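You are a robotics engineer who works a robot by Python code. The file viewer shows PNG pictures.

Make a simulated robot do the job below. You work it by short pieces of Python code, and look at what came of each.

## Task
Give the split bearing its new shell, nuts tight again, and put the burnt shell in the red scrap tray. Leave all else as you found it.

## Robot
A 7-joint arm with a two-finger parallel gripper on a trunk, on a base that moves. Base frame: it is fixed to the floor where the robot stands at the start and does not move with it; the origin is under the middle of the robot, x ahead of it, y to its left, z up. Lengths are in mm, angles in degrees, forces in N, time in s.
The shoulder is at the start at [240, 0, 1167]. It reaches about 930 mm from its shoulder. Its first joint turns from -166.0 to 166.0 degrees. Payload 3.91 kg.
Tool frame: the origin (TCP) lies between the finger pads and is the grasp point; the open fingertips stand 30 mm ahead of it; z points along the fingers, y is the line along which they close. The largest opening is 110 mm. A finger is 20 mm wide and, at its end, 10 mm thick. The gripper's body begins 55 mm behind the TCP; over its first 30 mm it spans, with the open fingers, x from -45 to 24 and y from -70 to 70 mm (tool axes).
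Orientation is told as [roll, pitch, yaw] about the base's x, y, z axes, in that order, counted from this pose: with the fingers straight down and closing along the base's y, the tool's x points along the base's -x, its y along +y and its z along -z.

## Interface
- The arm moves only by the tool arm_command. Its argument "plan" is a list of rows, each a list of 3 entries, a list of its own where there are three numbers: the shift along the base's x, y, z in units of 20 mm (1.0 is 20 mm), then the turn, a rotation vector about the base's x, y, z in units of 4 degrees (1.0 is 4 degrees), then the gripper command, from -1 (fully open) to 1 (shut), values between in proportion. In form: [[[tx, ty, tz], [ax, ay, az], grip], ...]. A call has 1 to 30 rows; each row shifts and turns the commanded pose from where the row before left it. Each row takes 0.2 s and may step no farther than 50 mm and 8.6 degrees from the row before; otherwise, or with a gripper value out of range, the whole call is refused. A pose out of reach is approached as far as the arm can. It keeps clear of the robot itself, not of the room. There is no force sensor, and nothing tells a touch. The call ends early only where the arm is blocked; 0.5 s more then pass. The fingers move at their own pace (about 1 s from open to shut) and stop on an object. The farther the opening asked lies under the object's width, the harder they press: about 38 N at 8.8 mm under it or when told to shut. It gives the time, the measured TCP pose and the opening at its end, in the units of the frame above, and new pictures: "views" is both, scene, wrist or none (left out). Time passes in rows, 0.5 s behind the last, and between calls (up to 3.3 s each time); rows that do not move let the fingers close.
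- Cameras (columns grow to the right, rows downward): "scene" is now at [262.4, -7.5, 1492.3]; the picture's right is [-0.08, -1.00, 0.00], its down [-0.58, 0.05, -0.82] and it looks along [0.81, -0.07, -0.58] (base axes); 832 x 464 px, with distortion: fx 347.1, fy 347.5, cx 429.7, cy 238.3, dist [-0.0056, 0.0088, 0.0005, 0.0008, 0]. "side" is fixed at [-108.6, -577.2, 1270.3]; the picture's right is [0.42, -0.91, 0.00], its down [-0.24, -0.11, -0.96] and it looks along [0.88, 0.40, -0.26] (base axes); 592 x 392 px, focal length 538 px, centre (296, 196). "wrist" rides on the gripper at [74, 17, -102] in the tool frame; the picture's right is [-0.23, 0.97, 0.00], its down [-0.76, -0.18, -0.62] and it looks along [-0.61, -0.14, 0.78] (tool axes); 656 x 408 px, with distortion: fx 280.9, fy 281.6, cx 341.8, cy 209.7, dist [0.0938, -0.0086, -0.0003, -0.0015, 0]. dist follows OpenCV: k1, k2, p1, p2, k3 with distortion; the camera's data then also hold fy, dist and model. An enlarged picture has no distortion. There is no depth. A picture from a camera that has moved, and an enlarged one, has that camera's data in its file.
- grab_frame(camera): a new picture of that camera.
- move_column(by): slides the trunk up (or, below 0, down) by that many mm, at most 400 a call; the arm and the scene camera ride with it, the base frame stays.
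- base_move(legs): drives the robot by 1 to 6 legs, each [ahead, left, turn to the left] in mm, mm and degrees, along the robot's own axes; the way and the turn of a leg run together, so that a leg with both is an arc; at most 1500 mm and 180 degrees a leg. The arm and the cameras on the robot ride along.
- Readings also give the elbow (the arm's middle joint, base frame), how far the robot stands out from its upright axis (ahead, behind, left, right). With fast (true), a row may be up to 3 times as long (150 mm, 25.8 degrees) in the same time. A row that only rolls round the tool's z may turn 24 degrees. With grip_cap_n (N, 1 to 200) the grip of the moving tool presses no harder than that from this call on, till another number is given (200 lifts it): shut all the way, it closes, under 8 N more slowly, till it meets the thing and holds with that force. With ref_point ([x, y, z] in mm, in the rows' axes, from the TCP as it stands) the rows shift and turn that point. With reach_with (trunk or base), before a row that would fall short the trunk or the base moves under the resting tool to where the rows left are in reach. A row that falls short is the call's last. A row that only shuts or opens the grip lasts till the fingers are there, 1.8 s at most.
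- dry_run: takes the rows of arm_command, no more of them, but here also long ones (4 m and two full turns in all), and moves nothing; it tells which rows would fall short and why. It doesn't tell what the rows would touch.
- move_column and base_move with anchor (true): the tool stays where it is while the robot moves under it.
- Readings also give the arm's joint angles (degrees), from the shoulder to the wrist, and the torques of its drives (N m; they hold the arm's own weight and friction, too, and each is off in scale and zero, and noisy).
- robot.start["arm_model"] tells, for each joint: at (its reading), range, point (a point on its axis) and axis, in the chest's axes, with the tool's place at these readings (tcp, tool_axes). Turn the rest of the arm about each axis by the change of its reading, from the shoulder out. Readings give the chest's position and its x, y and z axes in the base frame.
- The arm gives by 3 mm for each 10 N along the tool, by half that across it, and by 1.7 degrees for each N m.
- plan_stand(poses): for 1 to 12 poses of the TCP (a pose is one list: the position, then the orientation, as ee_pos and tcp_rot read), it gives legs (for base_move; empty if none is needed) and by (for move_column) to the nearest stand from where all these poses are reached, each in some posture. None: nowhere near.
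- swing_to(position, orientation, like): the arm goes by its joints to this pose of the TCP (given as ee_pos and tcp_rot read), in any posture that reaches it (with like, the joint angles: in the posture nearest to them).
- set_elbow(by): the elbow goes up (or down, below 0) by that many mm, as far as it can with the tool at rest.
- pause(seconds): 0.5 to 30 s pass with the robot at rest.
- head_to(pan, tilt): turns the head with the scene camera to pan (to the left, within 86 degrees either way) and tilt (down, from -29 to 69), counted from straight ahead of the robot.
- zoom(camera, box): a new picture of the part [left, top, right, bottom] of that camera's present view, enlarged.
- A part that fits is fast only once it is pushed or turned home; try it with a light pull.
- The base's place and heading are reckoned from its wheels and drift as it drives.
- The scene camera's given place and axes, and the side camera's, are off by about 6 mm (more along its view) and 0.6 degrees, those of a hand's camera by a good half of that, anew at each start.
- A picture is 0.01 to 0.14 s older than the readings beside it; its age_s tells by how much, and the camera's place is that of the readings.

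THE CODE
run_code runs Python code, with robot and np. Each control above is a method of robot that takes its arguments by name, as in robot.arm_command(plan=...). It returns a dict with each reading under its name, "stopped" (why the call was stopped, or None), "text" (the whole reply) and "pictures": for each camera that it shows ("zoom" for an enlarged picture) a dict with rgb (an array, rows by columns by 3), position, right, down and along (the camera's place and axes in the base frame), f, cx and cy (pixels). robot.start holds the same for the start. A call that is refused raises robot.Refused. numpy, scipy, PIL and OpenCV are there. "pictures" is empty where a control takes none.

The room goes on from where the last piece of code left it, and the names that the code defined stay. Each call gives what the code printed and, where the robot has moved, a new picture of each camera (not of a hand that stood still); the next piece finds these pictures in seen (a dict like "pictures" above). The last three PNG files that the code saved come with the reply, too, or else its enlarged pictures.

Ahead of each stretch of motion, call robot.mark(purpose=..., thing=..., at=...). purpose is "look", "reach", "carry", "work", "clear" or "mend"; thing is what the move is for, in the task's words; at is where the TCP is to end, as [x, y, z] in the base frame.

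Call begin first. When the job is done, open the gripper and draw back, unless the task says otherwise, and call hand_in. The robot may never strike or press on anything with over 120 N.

Request:
begin()

```text
The code runs in /workdir/runs/start0.
time: 0.0
ee_pos: [596.0, 401.5, 1171.6]
tcp_rot: [0.0, 0.1, -0.1]
opening: 109.9
joint angles: [-94.7, 112.1, 82.0, 85.5, -111.7, -99.1, 5.9]
joint torques: [-0.44, 15.83, -6.88, -1.54, -0.04, 0.09, -0.06]
elbow: [245.9, 332.8, 1305.2]
trunk travel left (down, up): [-682.0, 0.0]
robot x, y, heading: [-0.4, -2.5, -0.1]
stands out: [641.0, 340.0, 472.0, 340.0]
chest position: [139.9, -0.3, 1167.6]
chest axes: [[1.0, 0.0, 0.0], [0.0, 1.0, 0.0], [0.0, 0.0, 1.0]]
head pan, tilt: [-4.6, 35.4]
at 0 s; pictures: scene, wrist, side
```

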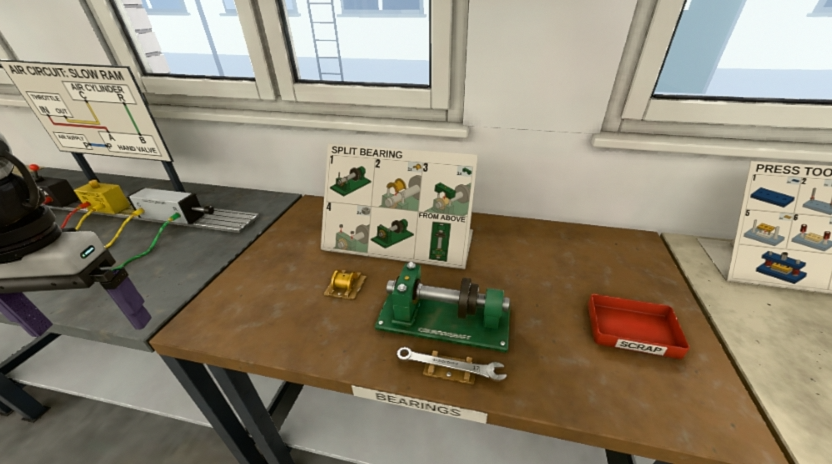

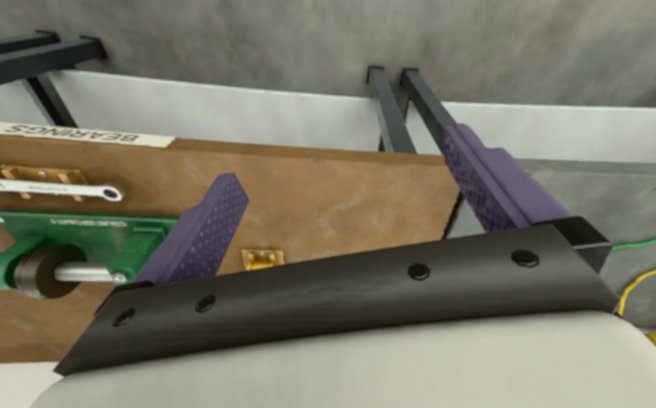

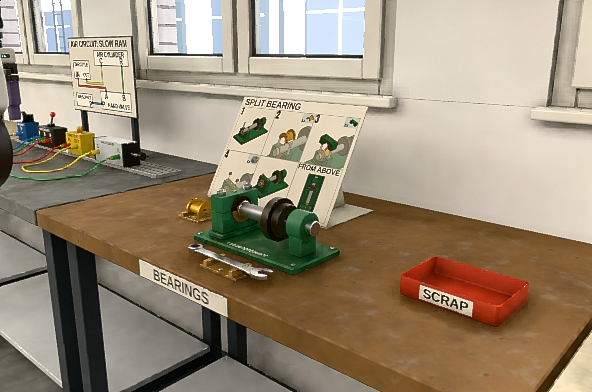

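```python
from PIL import Image
import cv2
def save(p,name):
    Image.fromarray(p['rgb']).save(name)
r=robot.zoom(camera='scene',box=[315,135,485,275]); z_card=r['pictures']['zoom']; save(z_card,'card.png'); print(r['text'])
r=robot.zoom(camera='scene',box=[365,250,525,390]); z_b=r['pictures']['zoom']; save(z_b,'b.png')
r=robot.zoom(camera='side',box=[170,170,350,290]); z_s=r['pictures']['zoom']; save(z_s,'s.png')
print(robot.start.keys())
print(robot.start['arm_model'])
print({k:v for k,v in z_b.items() if k!='rgb'}, z_b['rgb'].shape)
```

```text
3.29 times; it has an f, cx and cy of its own
dict_keys(['stopped', 'text', 'time', 'ee_pos', 'tcp_rot', 'opening', 'joint angles', 'joint torques', 'elbow', 'trunk travel left (down, up)', 'robot x, y, heading', 'stands out', 'chest position', 'chest axes', 'head pan, tilt', 'pictures', 'arm_model'])
{'at': [-94.74, 112.12, 82.02, 85.52, -111.72, -99.09, 5.92], 'range': [[-164.0, 164.0], [-66.0, 124.0], [-147.0, 147.0], [2.0, 147.0], [-164.0, 164.0], [-115.0, 115.0], [-172.0, 172.0]], 'point': [[100.0, 0.0, 100.0], [100.0, 0.0, 0.0], [91.7, 99.7, 40.7], [107.4, 333.4, 140.1], [215.1, 377.5, 171.1], [455.6, 402.5, 209.7], [455.6, 402.5, 139.7]], 'axis': [[0.0, 0.0, -1.0], [0.9966, 0.0826, 0.0], [-0.0765, 0.9233, 0.3765], [0.1075, 0.383, -0.9175], [0.9822, 0.1018, 0.1576], [0.1031, -0.9947, 0.0001], [-0.0004, -0.0002, -1.0]], 'slides': [False, False, False, False, False, False, False], 'tcp': [455.5, 402.4, 4.7], 'tool_axes': [[-1.0, 0.0001, 0.0004], [0.0001, 1.0, -0.0002], [-0.0004, -0.0002, -1.0]]}
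{'position': array([ 262.4,   -7.5, 1492.3]), 'right': array([-0.0807, -0.9967,  0.    ]), 'down': array([-0.5773,  0.0468, -0.8152]), 'along': array([ 0.8125, -0.0658, -0.5792]), 'f': 1143.3, 'cx': 365.7, 'cy': -38.6, 'age_s': 0.034} (461, 832, 3)
at 0 s; pictures: card.png, b.png, s.png
```

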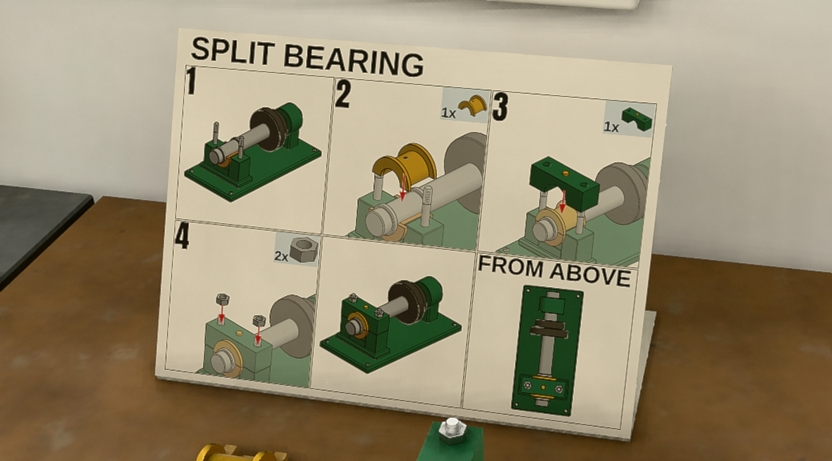

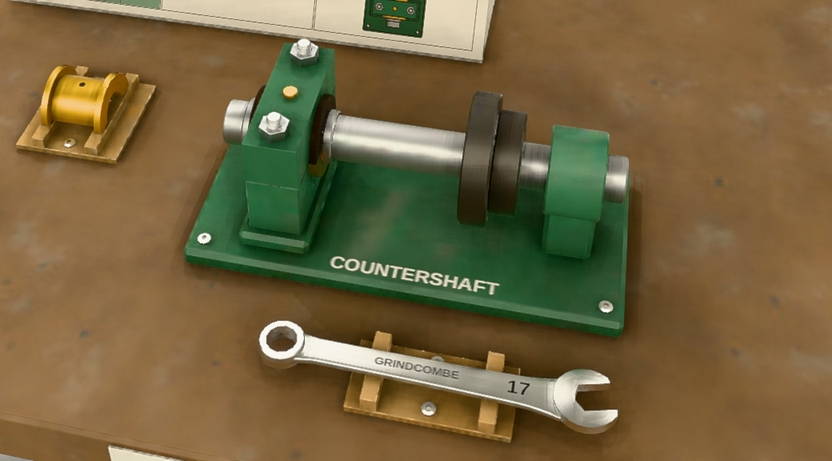

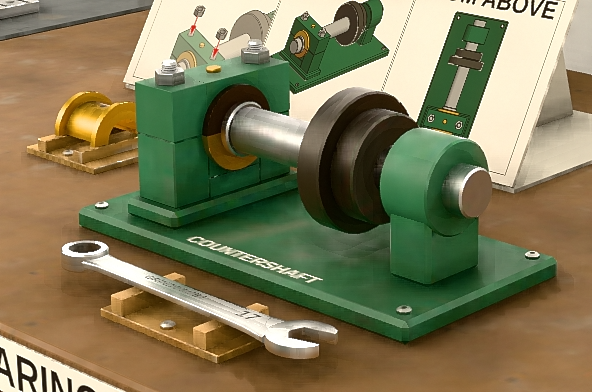

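```python
Z={}
def zoom(cam,box,name,scale=1):
    r=robot.zoom(camera=cam,box=box); p=r['pictures']['zoom']; Z[name]=p
    im=Image.fromarray(p['rgb'])
    if scale!=1: im=im.resize((int(im.width*scale),int(im.height*scale)),Image.LANCZOS)
    im.save(name+'.png'); print(name,{k:v for k,v in p.items() if k!='rgb'},p['rgb'].shape)
    return p
zoom('scene',[335,252,474,329],'sc1',2)
zoom('side',[195,170,294,236],'sd1',2)
zoom('scene',[322,155,461,232],'card1',2)
```

```text
sc1 {'position': array([ 262.4,   -7.5, 1492.3]), 'right': array([-0.0807, -0.9967,  0.    ]), 'down': array([-0.5773,  0.0468, -0.8152]), 'along': array([ 0.8125, -0.0658, -0.5792]), 'f': 2076.7, 'cx': 567.0, 'cy': -81.7, 'age_s': 0.034} (461, 832, 3)
sd1 {'position': array([-108.6, -577.2, 1270.3]), 'right': array([ 0.4174, -0.9087,  0.    ]), 'down': array([-0.2389, -0.1097, -0.9648]), 'along': array([ 0.8767,  0.4027, -0.2629]), 'f': 3198.4, 'cx': 601.9, 'cy': 154.4, 'age_s': 0.12} (392, 592, 3)
card1 {'position': array([ 262.4,   -7.5, 1492.3]), 'right': array([-0.0807, -0.9967,  0.    ]), 'down': array([-0.5773,  0.0468, -0.8152]), 'along': array([ 0.8125, -0.0658, -0.5792]), 'f': 2074.1, 'cx': 644.8, 'cy': 498.1, 'age_s': 0.034} (461, 832, 3)
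at 0 s; pictures: sc1.png, sd1.png, card1.png
```

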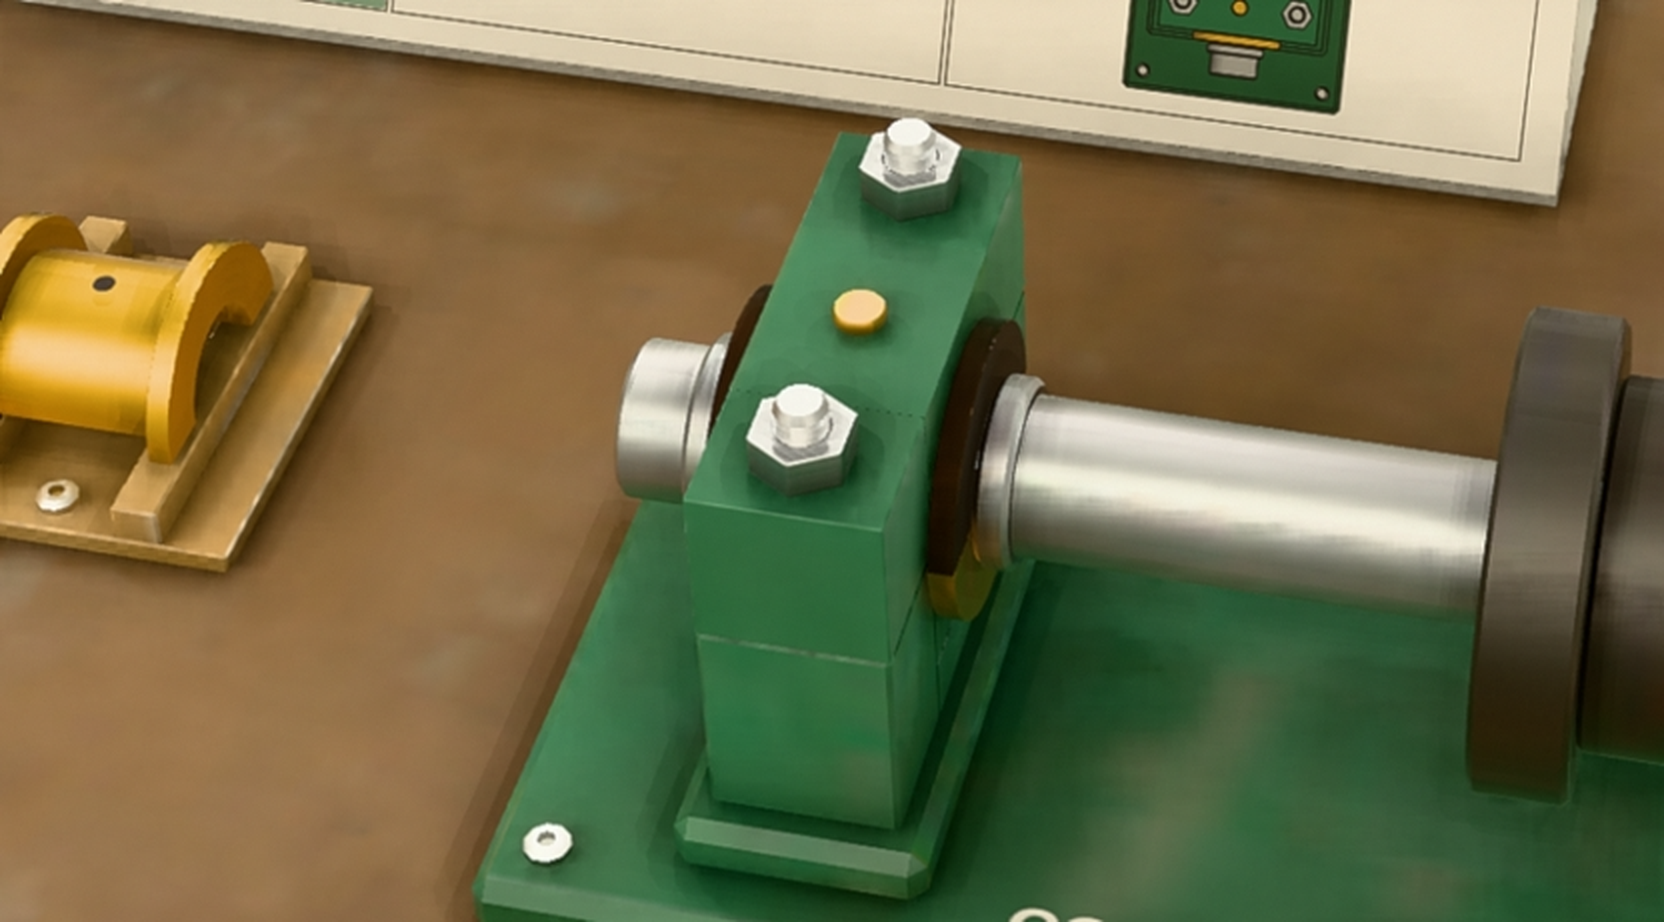

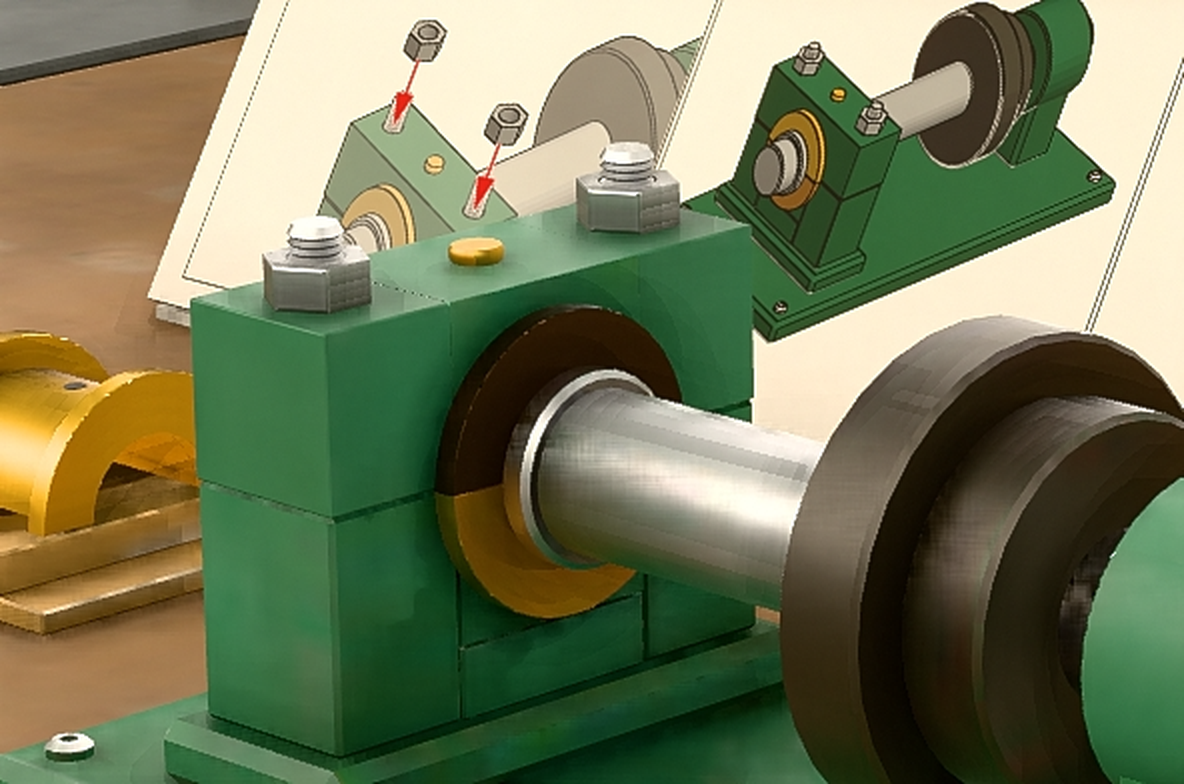

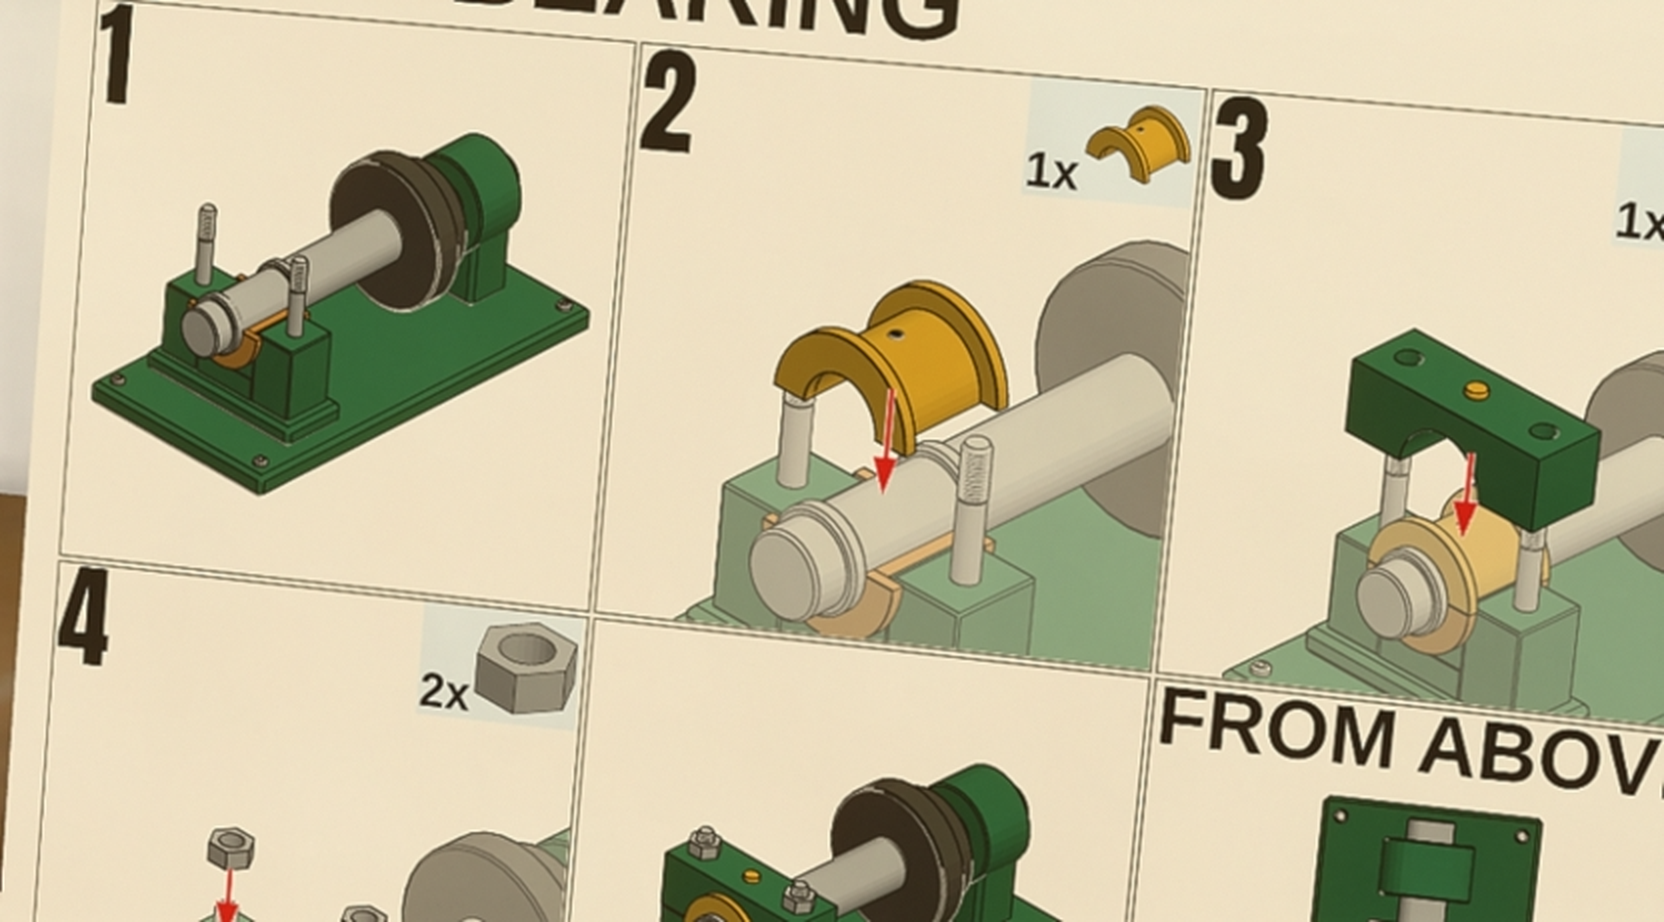

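```python
zoom('scene',[385,325,524,402],'sc2',2)
zoom('side',[182,225,281,291],'sd2',2)
zoom('side',[165,180,264,246],'sd3',2)
def ray(p,u,v):
    d=p['along']+p['right']*(u-p['cx'])/p['f']+p['down']*(v-p['cy'])/p['f']
    return np.array(p['position'],float),d/np.linalg.norm(d)
def tri(*rays):
    A=np.zeros((3,3));b=np.zeros(3)
    for o,d in rays:
        M=np.eye(3)-np.outer(d,d);A+=M;b+=M@o
    x=np.linalg.solve(A,b)
    return x,[np.linalg.norm(np.cross(x-o,d)) for o,d in rays]
def onz(r,z):
    o,d=r; return o+d*(z-o[2])/d[2]
def proj(p,X):
    d=np.array(X)-p['position']; z=d@p['along']
    return np.array([p['cx']+p['f']*(d@p['right'])/z,p['cy']+p['f']*(d@p['down'])/z])
np.set_printoptions(precision=2,suppress=True)
pts={'studN':((801,402),(315,222)),'studF':((910,131),(627,148)),'oil':((860,306),(476,246)),
'capNL':((685,502),(191,299)),'capNR':((882,531),(326,334)),'capFR':((1020,156),(751,224)),
'splitNL':((697,635),(199,481)),'splitNR':((889,663),(332,519)),'botNL':((712,799),(208,715)),'botNR':((893,827),(338,756)),'screw':((547,839),(69,739))}
for k,(a,b) in pts.items():
    x,e=tri(ray(Z['sc1'],a[0]/2,a[1]/2),ray(Z['sd1'],b[0]/2,b[1]/2)); print(k,x,np.array(e))
```

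```text
sc2 {'position': array([ 262.4,   -7.5, 1492.3]), 'right': array([-0.0807, -0.9967,  0.    ]), 'down': array([-0.5773,  0.0468, -0.8152]), 'along': array([ 0.8125, -0.0658, -0.5792]), 'f': 2076.3, 'cx': 268.1, 'cy': -517.8, 'age_s': 0.034} (461, 832, 3)
sd2 {'position': array([-108.6, -577.2, 1270.3]), 'right': array([ 0.4174, -0.9087,  0.    ]), 'down': array([-0.2389, -0.1097, -0.9648]), 'along': array([ 0.8767,  0.4027, -0.2629]), 'f': 3198.4, 'cx': 679.1, 'cy': -172.2, 'age_s': 0.12} (392, 592, 3)
sd3 {'position': array([-108.6, -577.2, 1270.3]), 'right': array([ 0.4174, -0.9087,  0.    ]), 'down': array([-0.2389, -0.1097, -0.9648]), 'along': array([ 0.8767,  0.4027, -0.2629]), 'f': 3198.4, 'cx': 780.1, 'cy': 95.0, 'age_s': 0.12} (392, 592, 3)
studN [796.23   7.06 995.05] [0.34 0.34]
studF [868.13 -14.14 994.71] [0.31 0.31]
oil [832.41  -3.43 983.64] [0.17 0.17]
capNL [788.08  27.84 980.86] [0.52 0.52]
capNR [777.97  -5.98 981.08] [0.44 0.44]
capFR [875.73 -35.11 980.97] [0.25 0.25]
splitNL [788.06  27.77 948.05] [0.49 0.49]
splitNR [777.95  -5.97 948.43] [0.27 0.27]
botNL [787.82  27.7  905.23] [0.35 0.35]
botNR [778.13  -5.25 905.52] [0.28 0.28]
screw [789.26  58.61 895.75] [0.52 0.52]
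at 0 s; pictures: sc2.png, sd2.png, sd3.png
```

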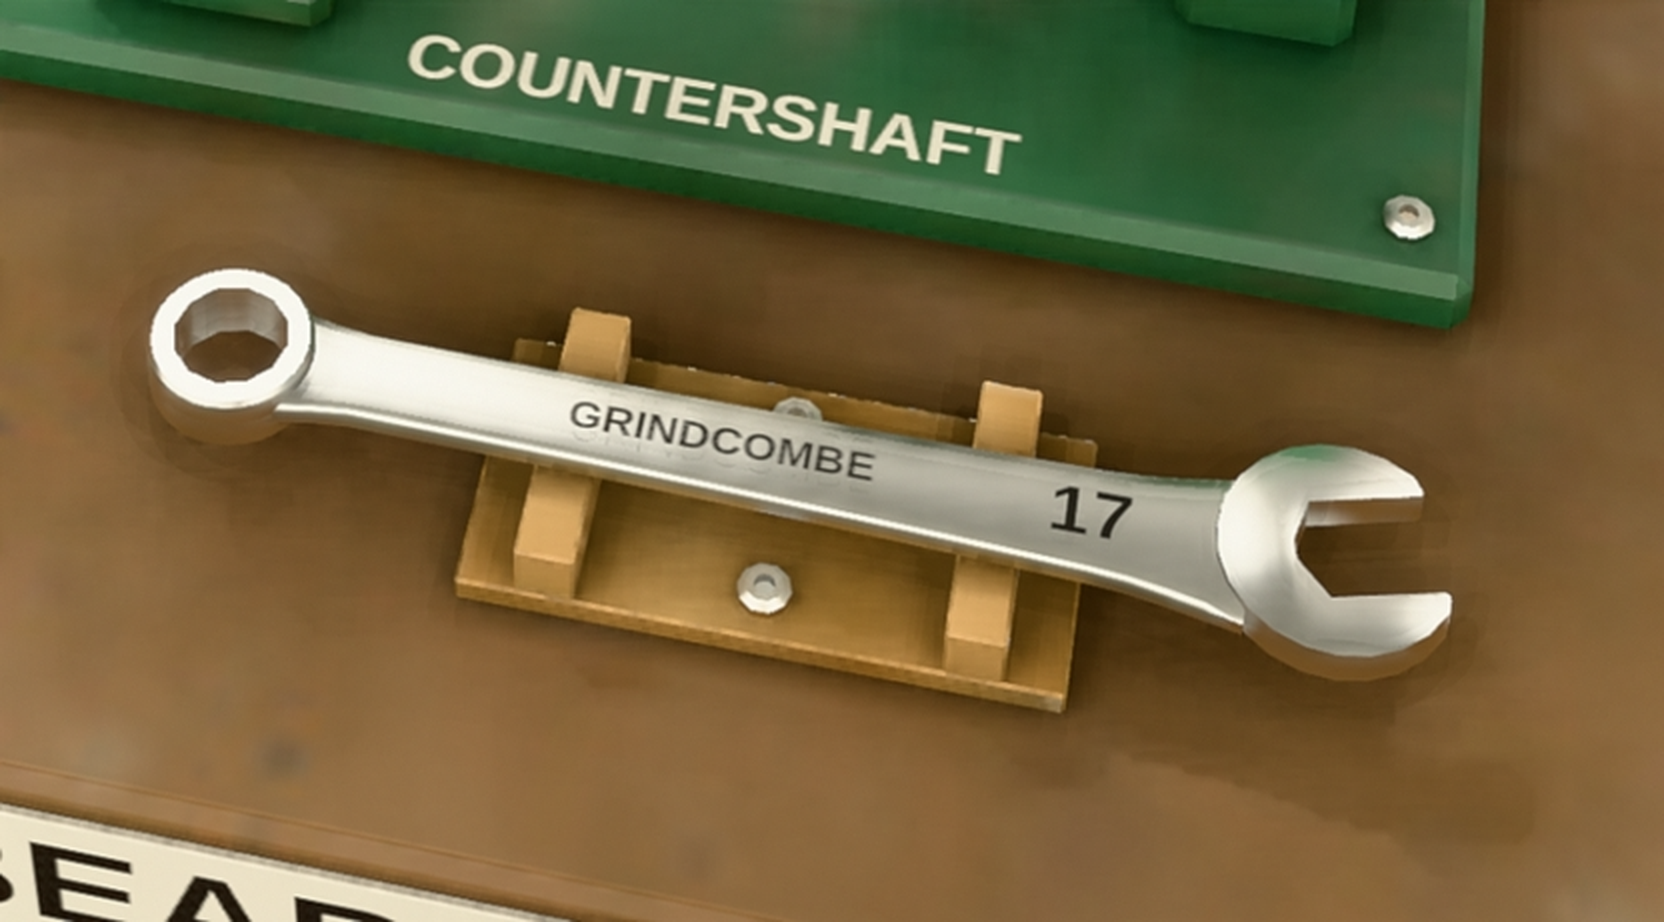

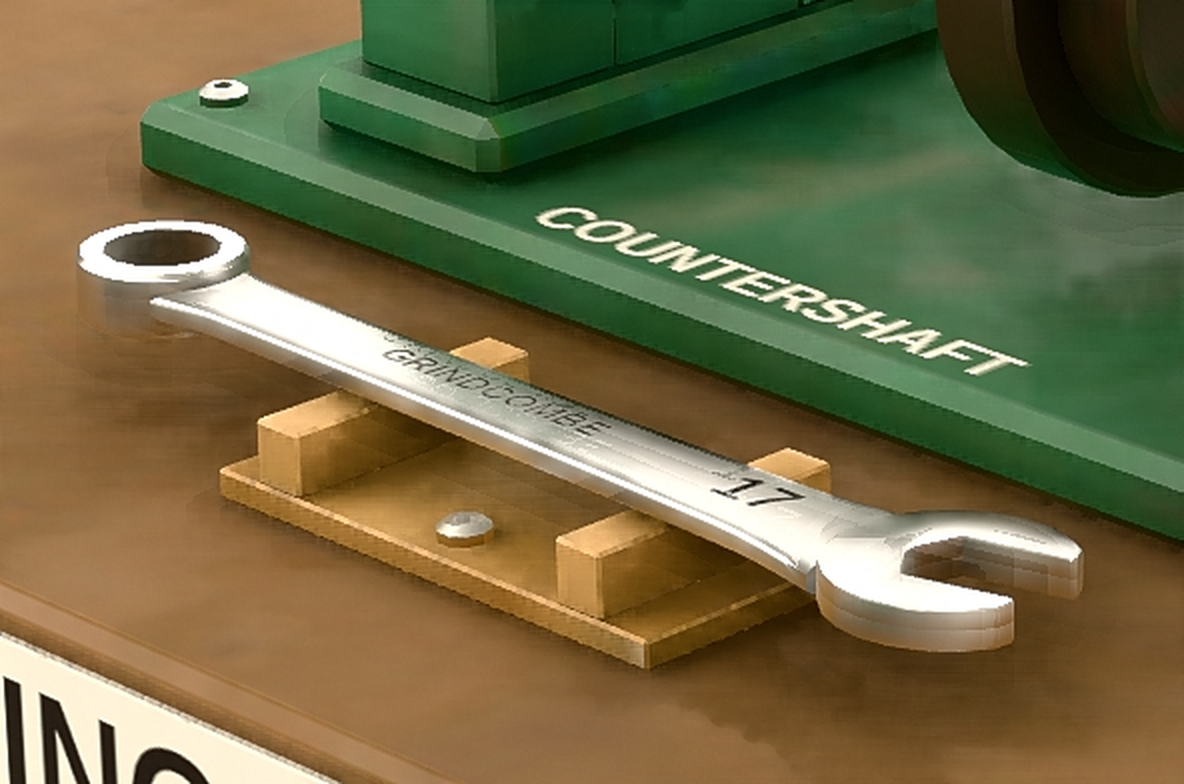

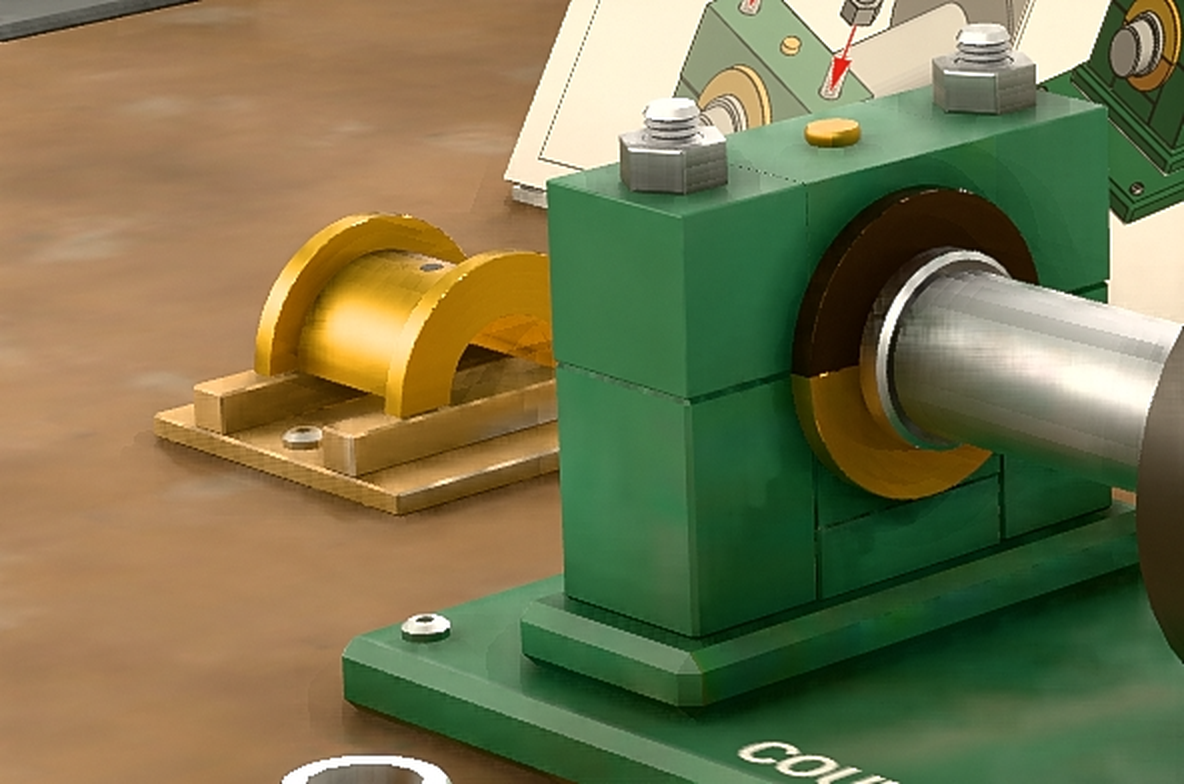

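```python
pts={'ring':((231,335),(163,246)),'jawA':((1423,497),(1081,556)),'jawB':((1450,594),(1012,600)),'screw':((765,585),(465,520)),
'rail1a':((515,552),(259,420)),'rail1b':((573,562),(298,436)),'rail2a':((947,638),(557,538)),'rail2b':((1007,647),(600,556)),
'plateR':((1063,695),(648,643)),'plateRb':((1061,712),(648,668)),'plateL':((456,579),(220,470)),'plateLb':((457,596),(221,497)),
'r1far':((630,318),(527,354)),'r2far':((1041,391),(829,463))}
P={}
for k,(a,b) in pts.items():
    x,e=tri(ray(Z['sc2'],a[0]/2,a[1]/2),ray(Z['sd2'],b[0]/2,b[1]/2)); P[k]=x; print(k,x,np.array(e))
def rect(p,c,half,ppm=12,ang=0):
    # top view at height c[2]; picture up = +x (rotated by ang), right = -y
    hx,hy=half if hasattr(half,'__len__') else (half,half)
    a=np.radians(ang); ex=np.array([np.cos(a),np.sin(a),0]); ey=np.array([-np.sin(a),np.cos(a),0])
    H=int(2*hx*ppm);W=int(2*hy*ppm)
    vv,uu=np.mgrid[0:H,0:W]
    X=np.array(c)[None,None]+((H/2-vv-0.5)/ppm)[...,None]*ex+((W/2-uu-0.5)/ppm)[...,None]*ey
    d=X-p['position']; z=d@p['along']
    mu=p['cx']+p['f']*(d@p['right'])/z; mv=p['cy']+p['f']*(d@p['down'])/z
    return cv2.remap(p['rgb'],(mu-0.5).astype(np.float32),(mv-0.5).astype(np.float32),cv2.INTER_CUBIC)
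a=rect(Z['sc2'],P['ring'],25,16); b=rect(Z['sc2'],(P['jawA']+P['jawB'])/2+[0,12,0],25,16)
Image.fromarray(np.hstack([a,b])).save('r1.png')
a=rect(Z['sc1'],[796.2,7.06,989.5],20,20); b=rect(Z['sc1'],[868.1,-14.1,989.5],20,20)
Image.fromarray(np.hstack([a,b])).save('r2.png')
zoom('scene',[0,215,208,345],'scg',2)
```

```text
ring [698.54   7.97 904.02] [0.69 0.69]
jawA [ 653.19 -183.02  901.93] [0.25 0.25]
jawB [ 634.6  -182.12  902.74] [0.4 0.4]
screw [655.21 -76.72 887.93] [0.33 0.33]
rail1a [659.63 -36.57 895.62] [0.62 0.62]
rail1b [656.97 -45.65 895.58] [0.48 0.48]
rail2a [ 638.46 -103.44  896.12] [0.51 0.51]
rail2b [ 636.02 -112.5   895.97] [0.29 0.29]
plateR [ 633.78 -121.77  884.9 ] [0.13 0.13]
plateRb [ 633.39 -121.73  881.  ] [0.26 0.26]
plateL [662.53 -26.97 884.69] [0.4 0.4]
plateLb [662.32 -27.07 880.26] [0.39 0.39]
r1far [702.23 -59.14 895.36] [0.03 0.03]
r2far [ 681.47 -125.9   896.19] [0.21 0.21]
scg {'position': array([ 262.4,   -7.5, 1492.3]), 'right': array([-0.08, -1.  ,  0.  ]), 'down': array([-0.58,  0.05, -0.82]), 'along': array([ 0.81, -0.07, -0.58]), 'f': 1229.8, 'cx': 1535.9, 'cy': 82.9, 'age_s': 0.034} (461, 832, 3)
at 0 s; pictures: r1.png, r2.png, scg.png
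```

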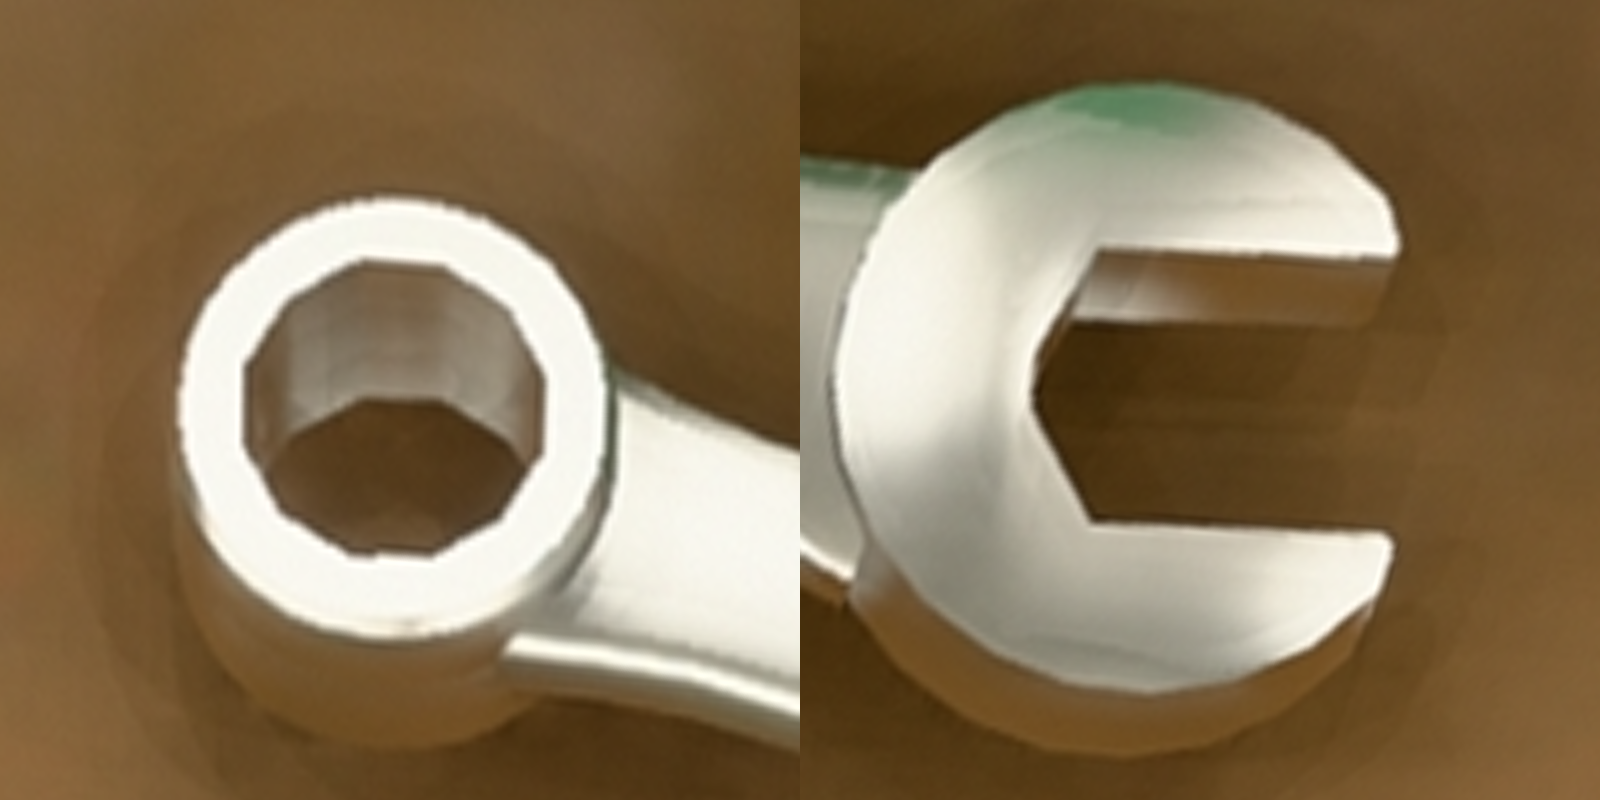

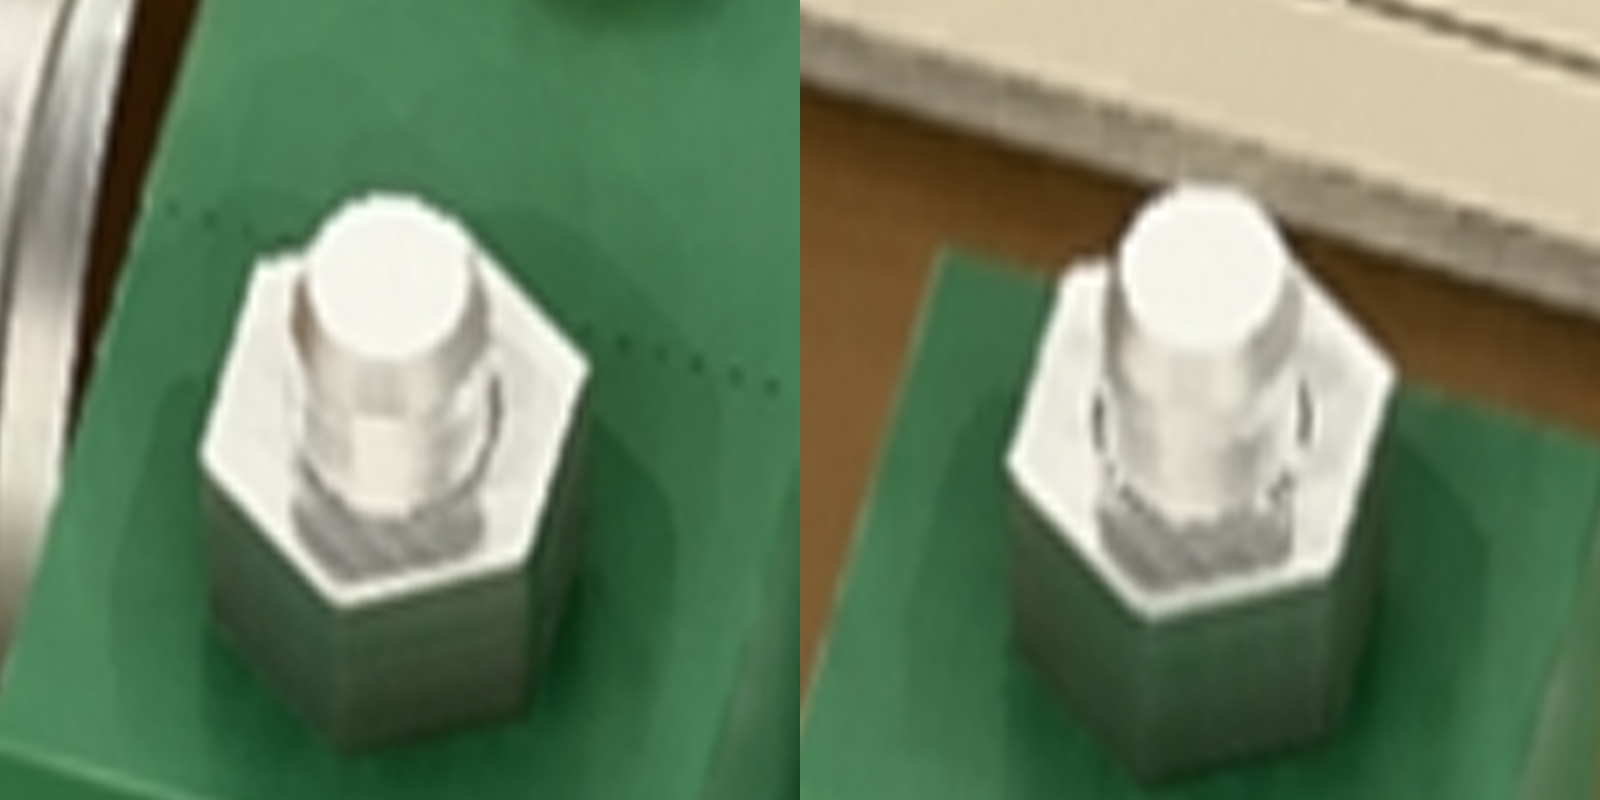

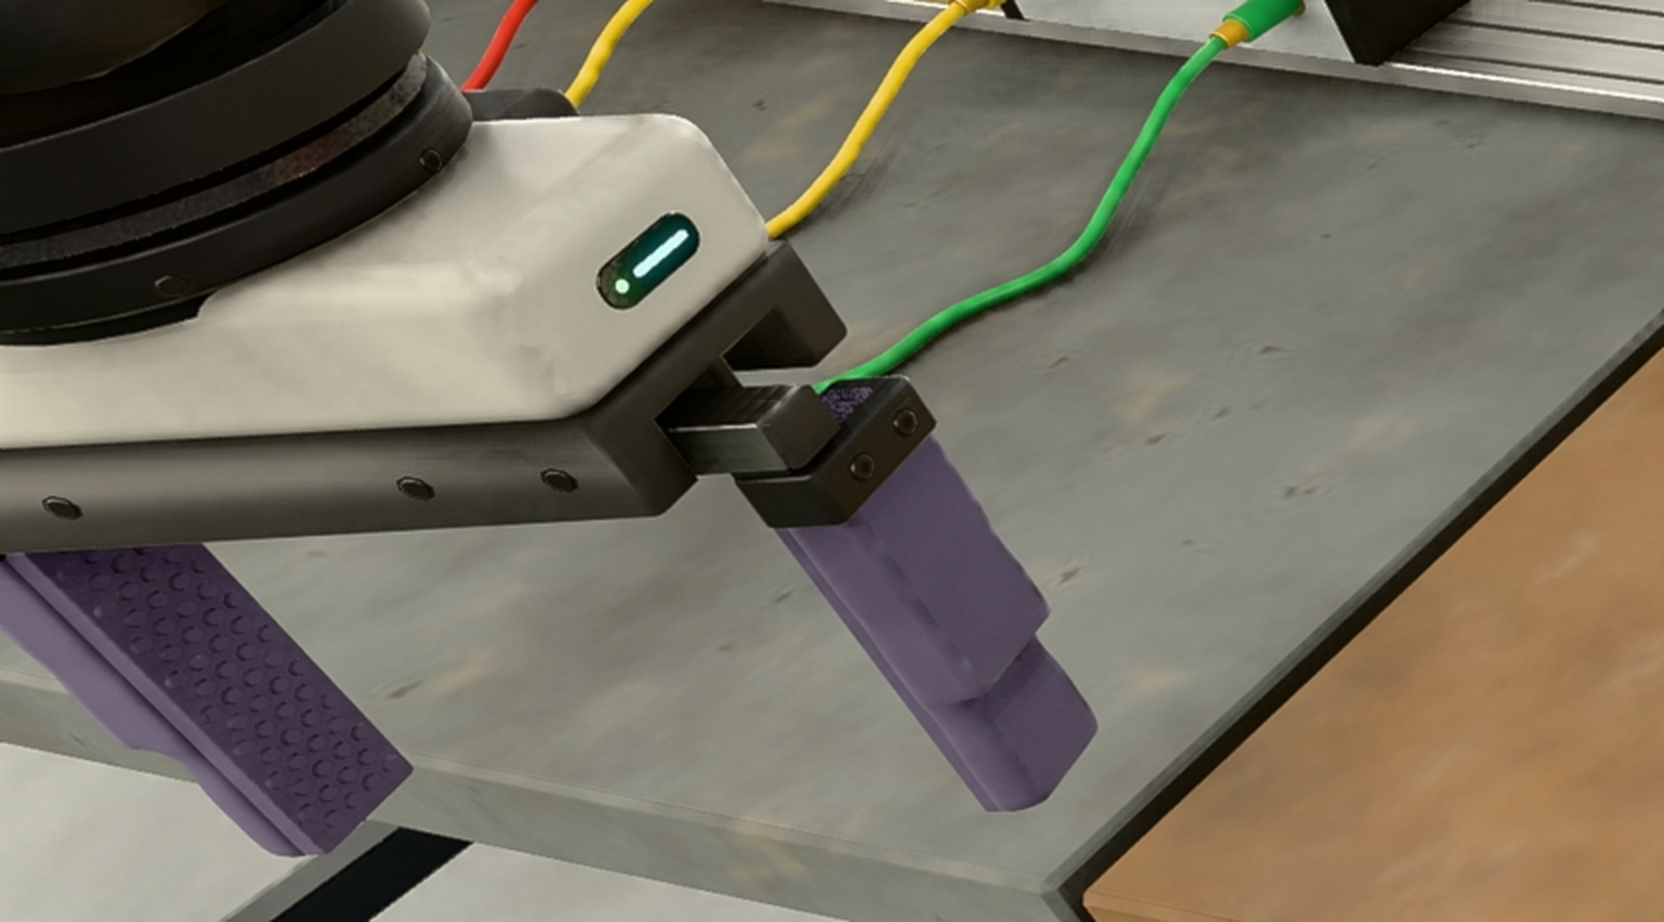

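```python
S0=robot.start
zoom('wrist',[0,150,170,310],'w0a',2)
zoom('scene',[290,250,429,327],'sc3',2)
zoom('scene',[570,275,709,365],'sc4',1)
print(seen.keys() if 'seen' in globals() else None)
print({k:v for k,v in S0['pictures']['wrist'].items() if k!='rgb'})
sc=S0['pictures']['scene']; sd=S0['pictures']['side']
for k,(a,b) in {'cardBR':((466,268),(327,229)),'cardTR':((478,154),(368,108)),'cardTL':((326,143),(243,98)),'cardBL':((320,250),(207,194)),
  'trayNL':((592,332),(401,275)),'trayNR':((689,350),(497,306)),'trayFR':((673,305),(529,283)),'trayFL':((590,294),(436,256))}.items():
    print(k,tri(ray(sc,*a),ray(sd,*b)))
```

```text
w0a {'position': array([ 520.8,  419.6, 1273.5]), 'right': array([ 0.23,  0.97, -0.  ]), 'down': array([ 0.76, -0.18,  0.62]), 'along': array([ 0.61, -0.14, -0.78]), 'f': 753.9, 'cx': 855.8, 'cy': 153.9, 'age_s': 0.037} (412, 656, 3)
sc3 {'position': array([ 262.4,   -7.5, 1492.3]), 'right': array([-0.08, -1.  ,  0.  ]), 'down': array([-0.58,  0.05, -0.82]), 'along': array([ 0.81, -0.07, -0.58]), 'f': 2074.2, 'cx': 835.9, 'cy': -69.4, 'age_s': 0.034} (461, 832, 3)
sc4 {'position': array([ 262.4,   -7.5, 1492.3]), 'right': array([-0.08, -1.  ,  0.  ]), 'down': array([-0.58,  0.05, -0.82]), 'along': array([ 0.81, -0.07, -0.58]), 'f': 1778.0, 'cx': -657.1, 'cy': -187.1, 'age_s': 0.034} (461, 832, 3)
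dict_keys(['scene', 'wrist', 'side'])
{'position': array([ 520.8,  419.6, 1273.5]), 'right': array([ 0.23,  0.97, -0.  ]), 'down': array([ 0.76, -0.18,  0.62]), 'along': array([ 0.61, -0.14, -0.78]), 'f': 280.9, 'cx': 341.8, 'cy': 209.7, 'fy': 281.6, 'dist': array([ 0.09, -0.01, -0.  , -0.  ,  0.  ]), 'model': 'radial', 'age_s': 0.037}
cardBR (array([ 969.  , -161.54,  881.32]), [np.float64(3.091338711807975), np.float64(3.0913387118083007)])
cardTR (array([1118.43, -201.88, 1141.38]), [np.float64(4.550707265004714), np.float64(4.550707265004907)])
cardTL (array([1248.67,  211.37, 1137.65]), [np.float64(2.7355577074644883), np.float64(2.7355577074639914)])
cardBL (array([1084.83,  242.26,  885.5 ]), [np.float64(2.831653861537845), np.float64(2.8316538615381557)])
trayNL (array([ 716.79, -388.97,  907.35]), [np.float64(1.4525456311522256), np.float64(1.4525456311521336)])
trayNR (array([ 646.46, -546.74,  919.09]), [np.float64(1.991804342786309), np.float64(1.991804342786321)])
trayFR (array([ 758.  , -587.22,  919.75]), [np.float64(6.092041121335159), np.float64(6.092041121335426)])
trayFL (array([ 817.47, -428.92,  913.55]), [np.float64(1.1975363861884047), np.float64(1.1975363861885417)])
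at 0 s; pictures: w0a.png, sc3.png, sc4.png
```

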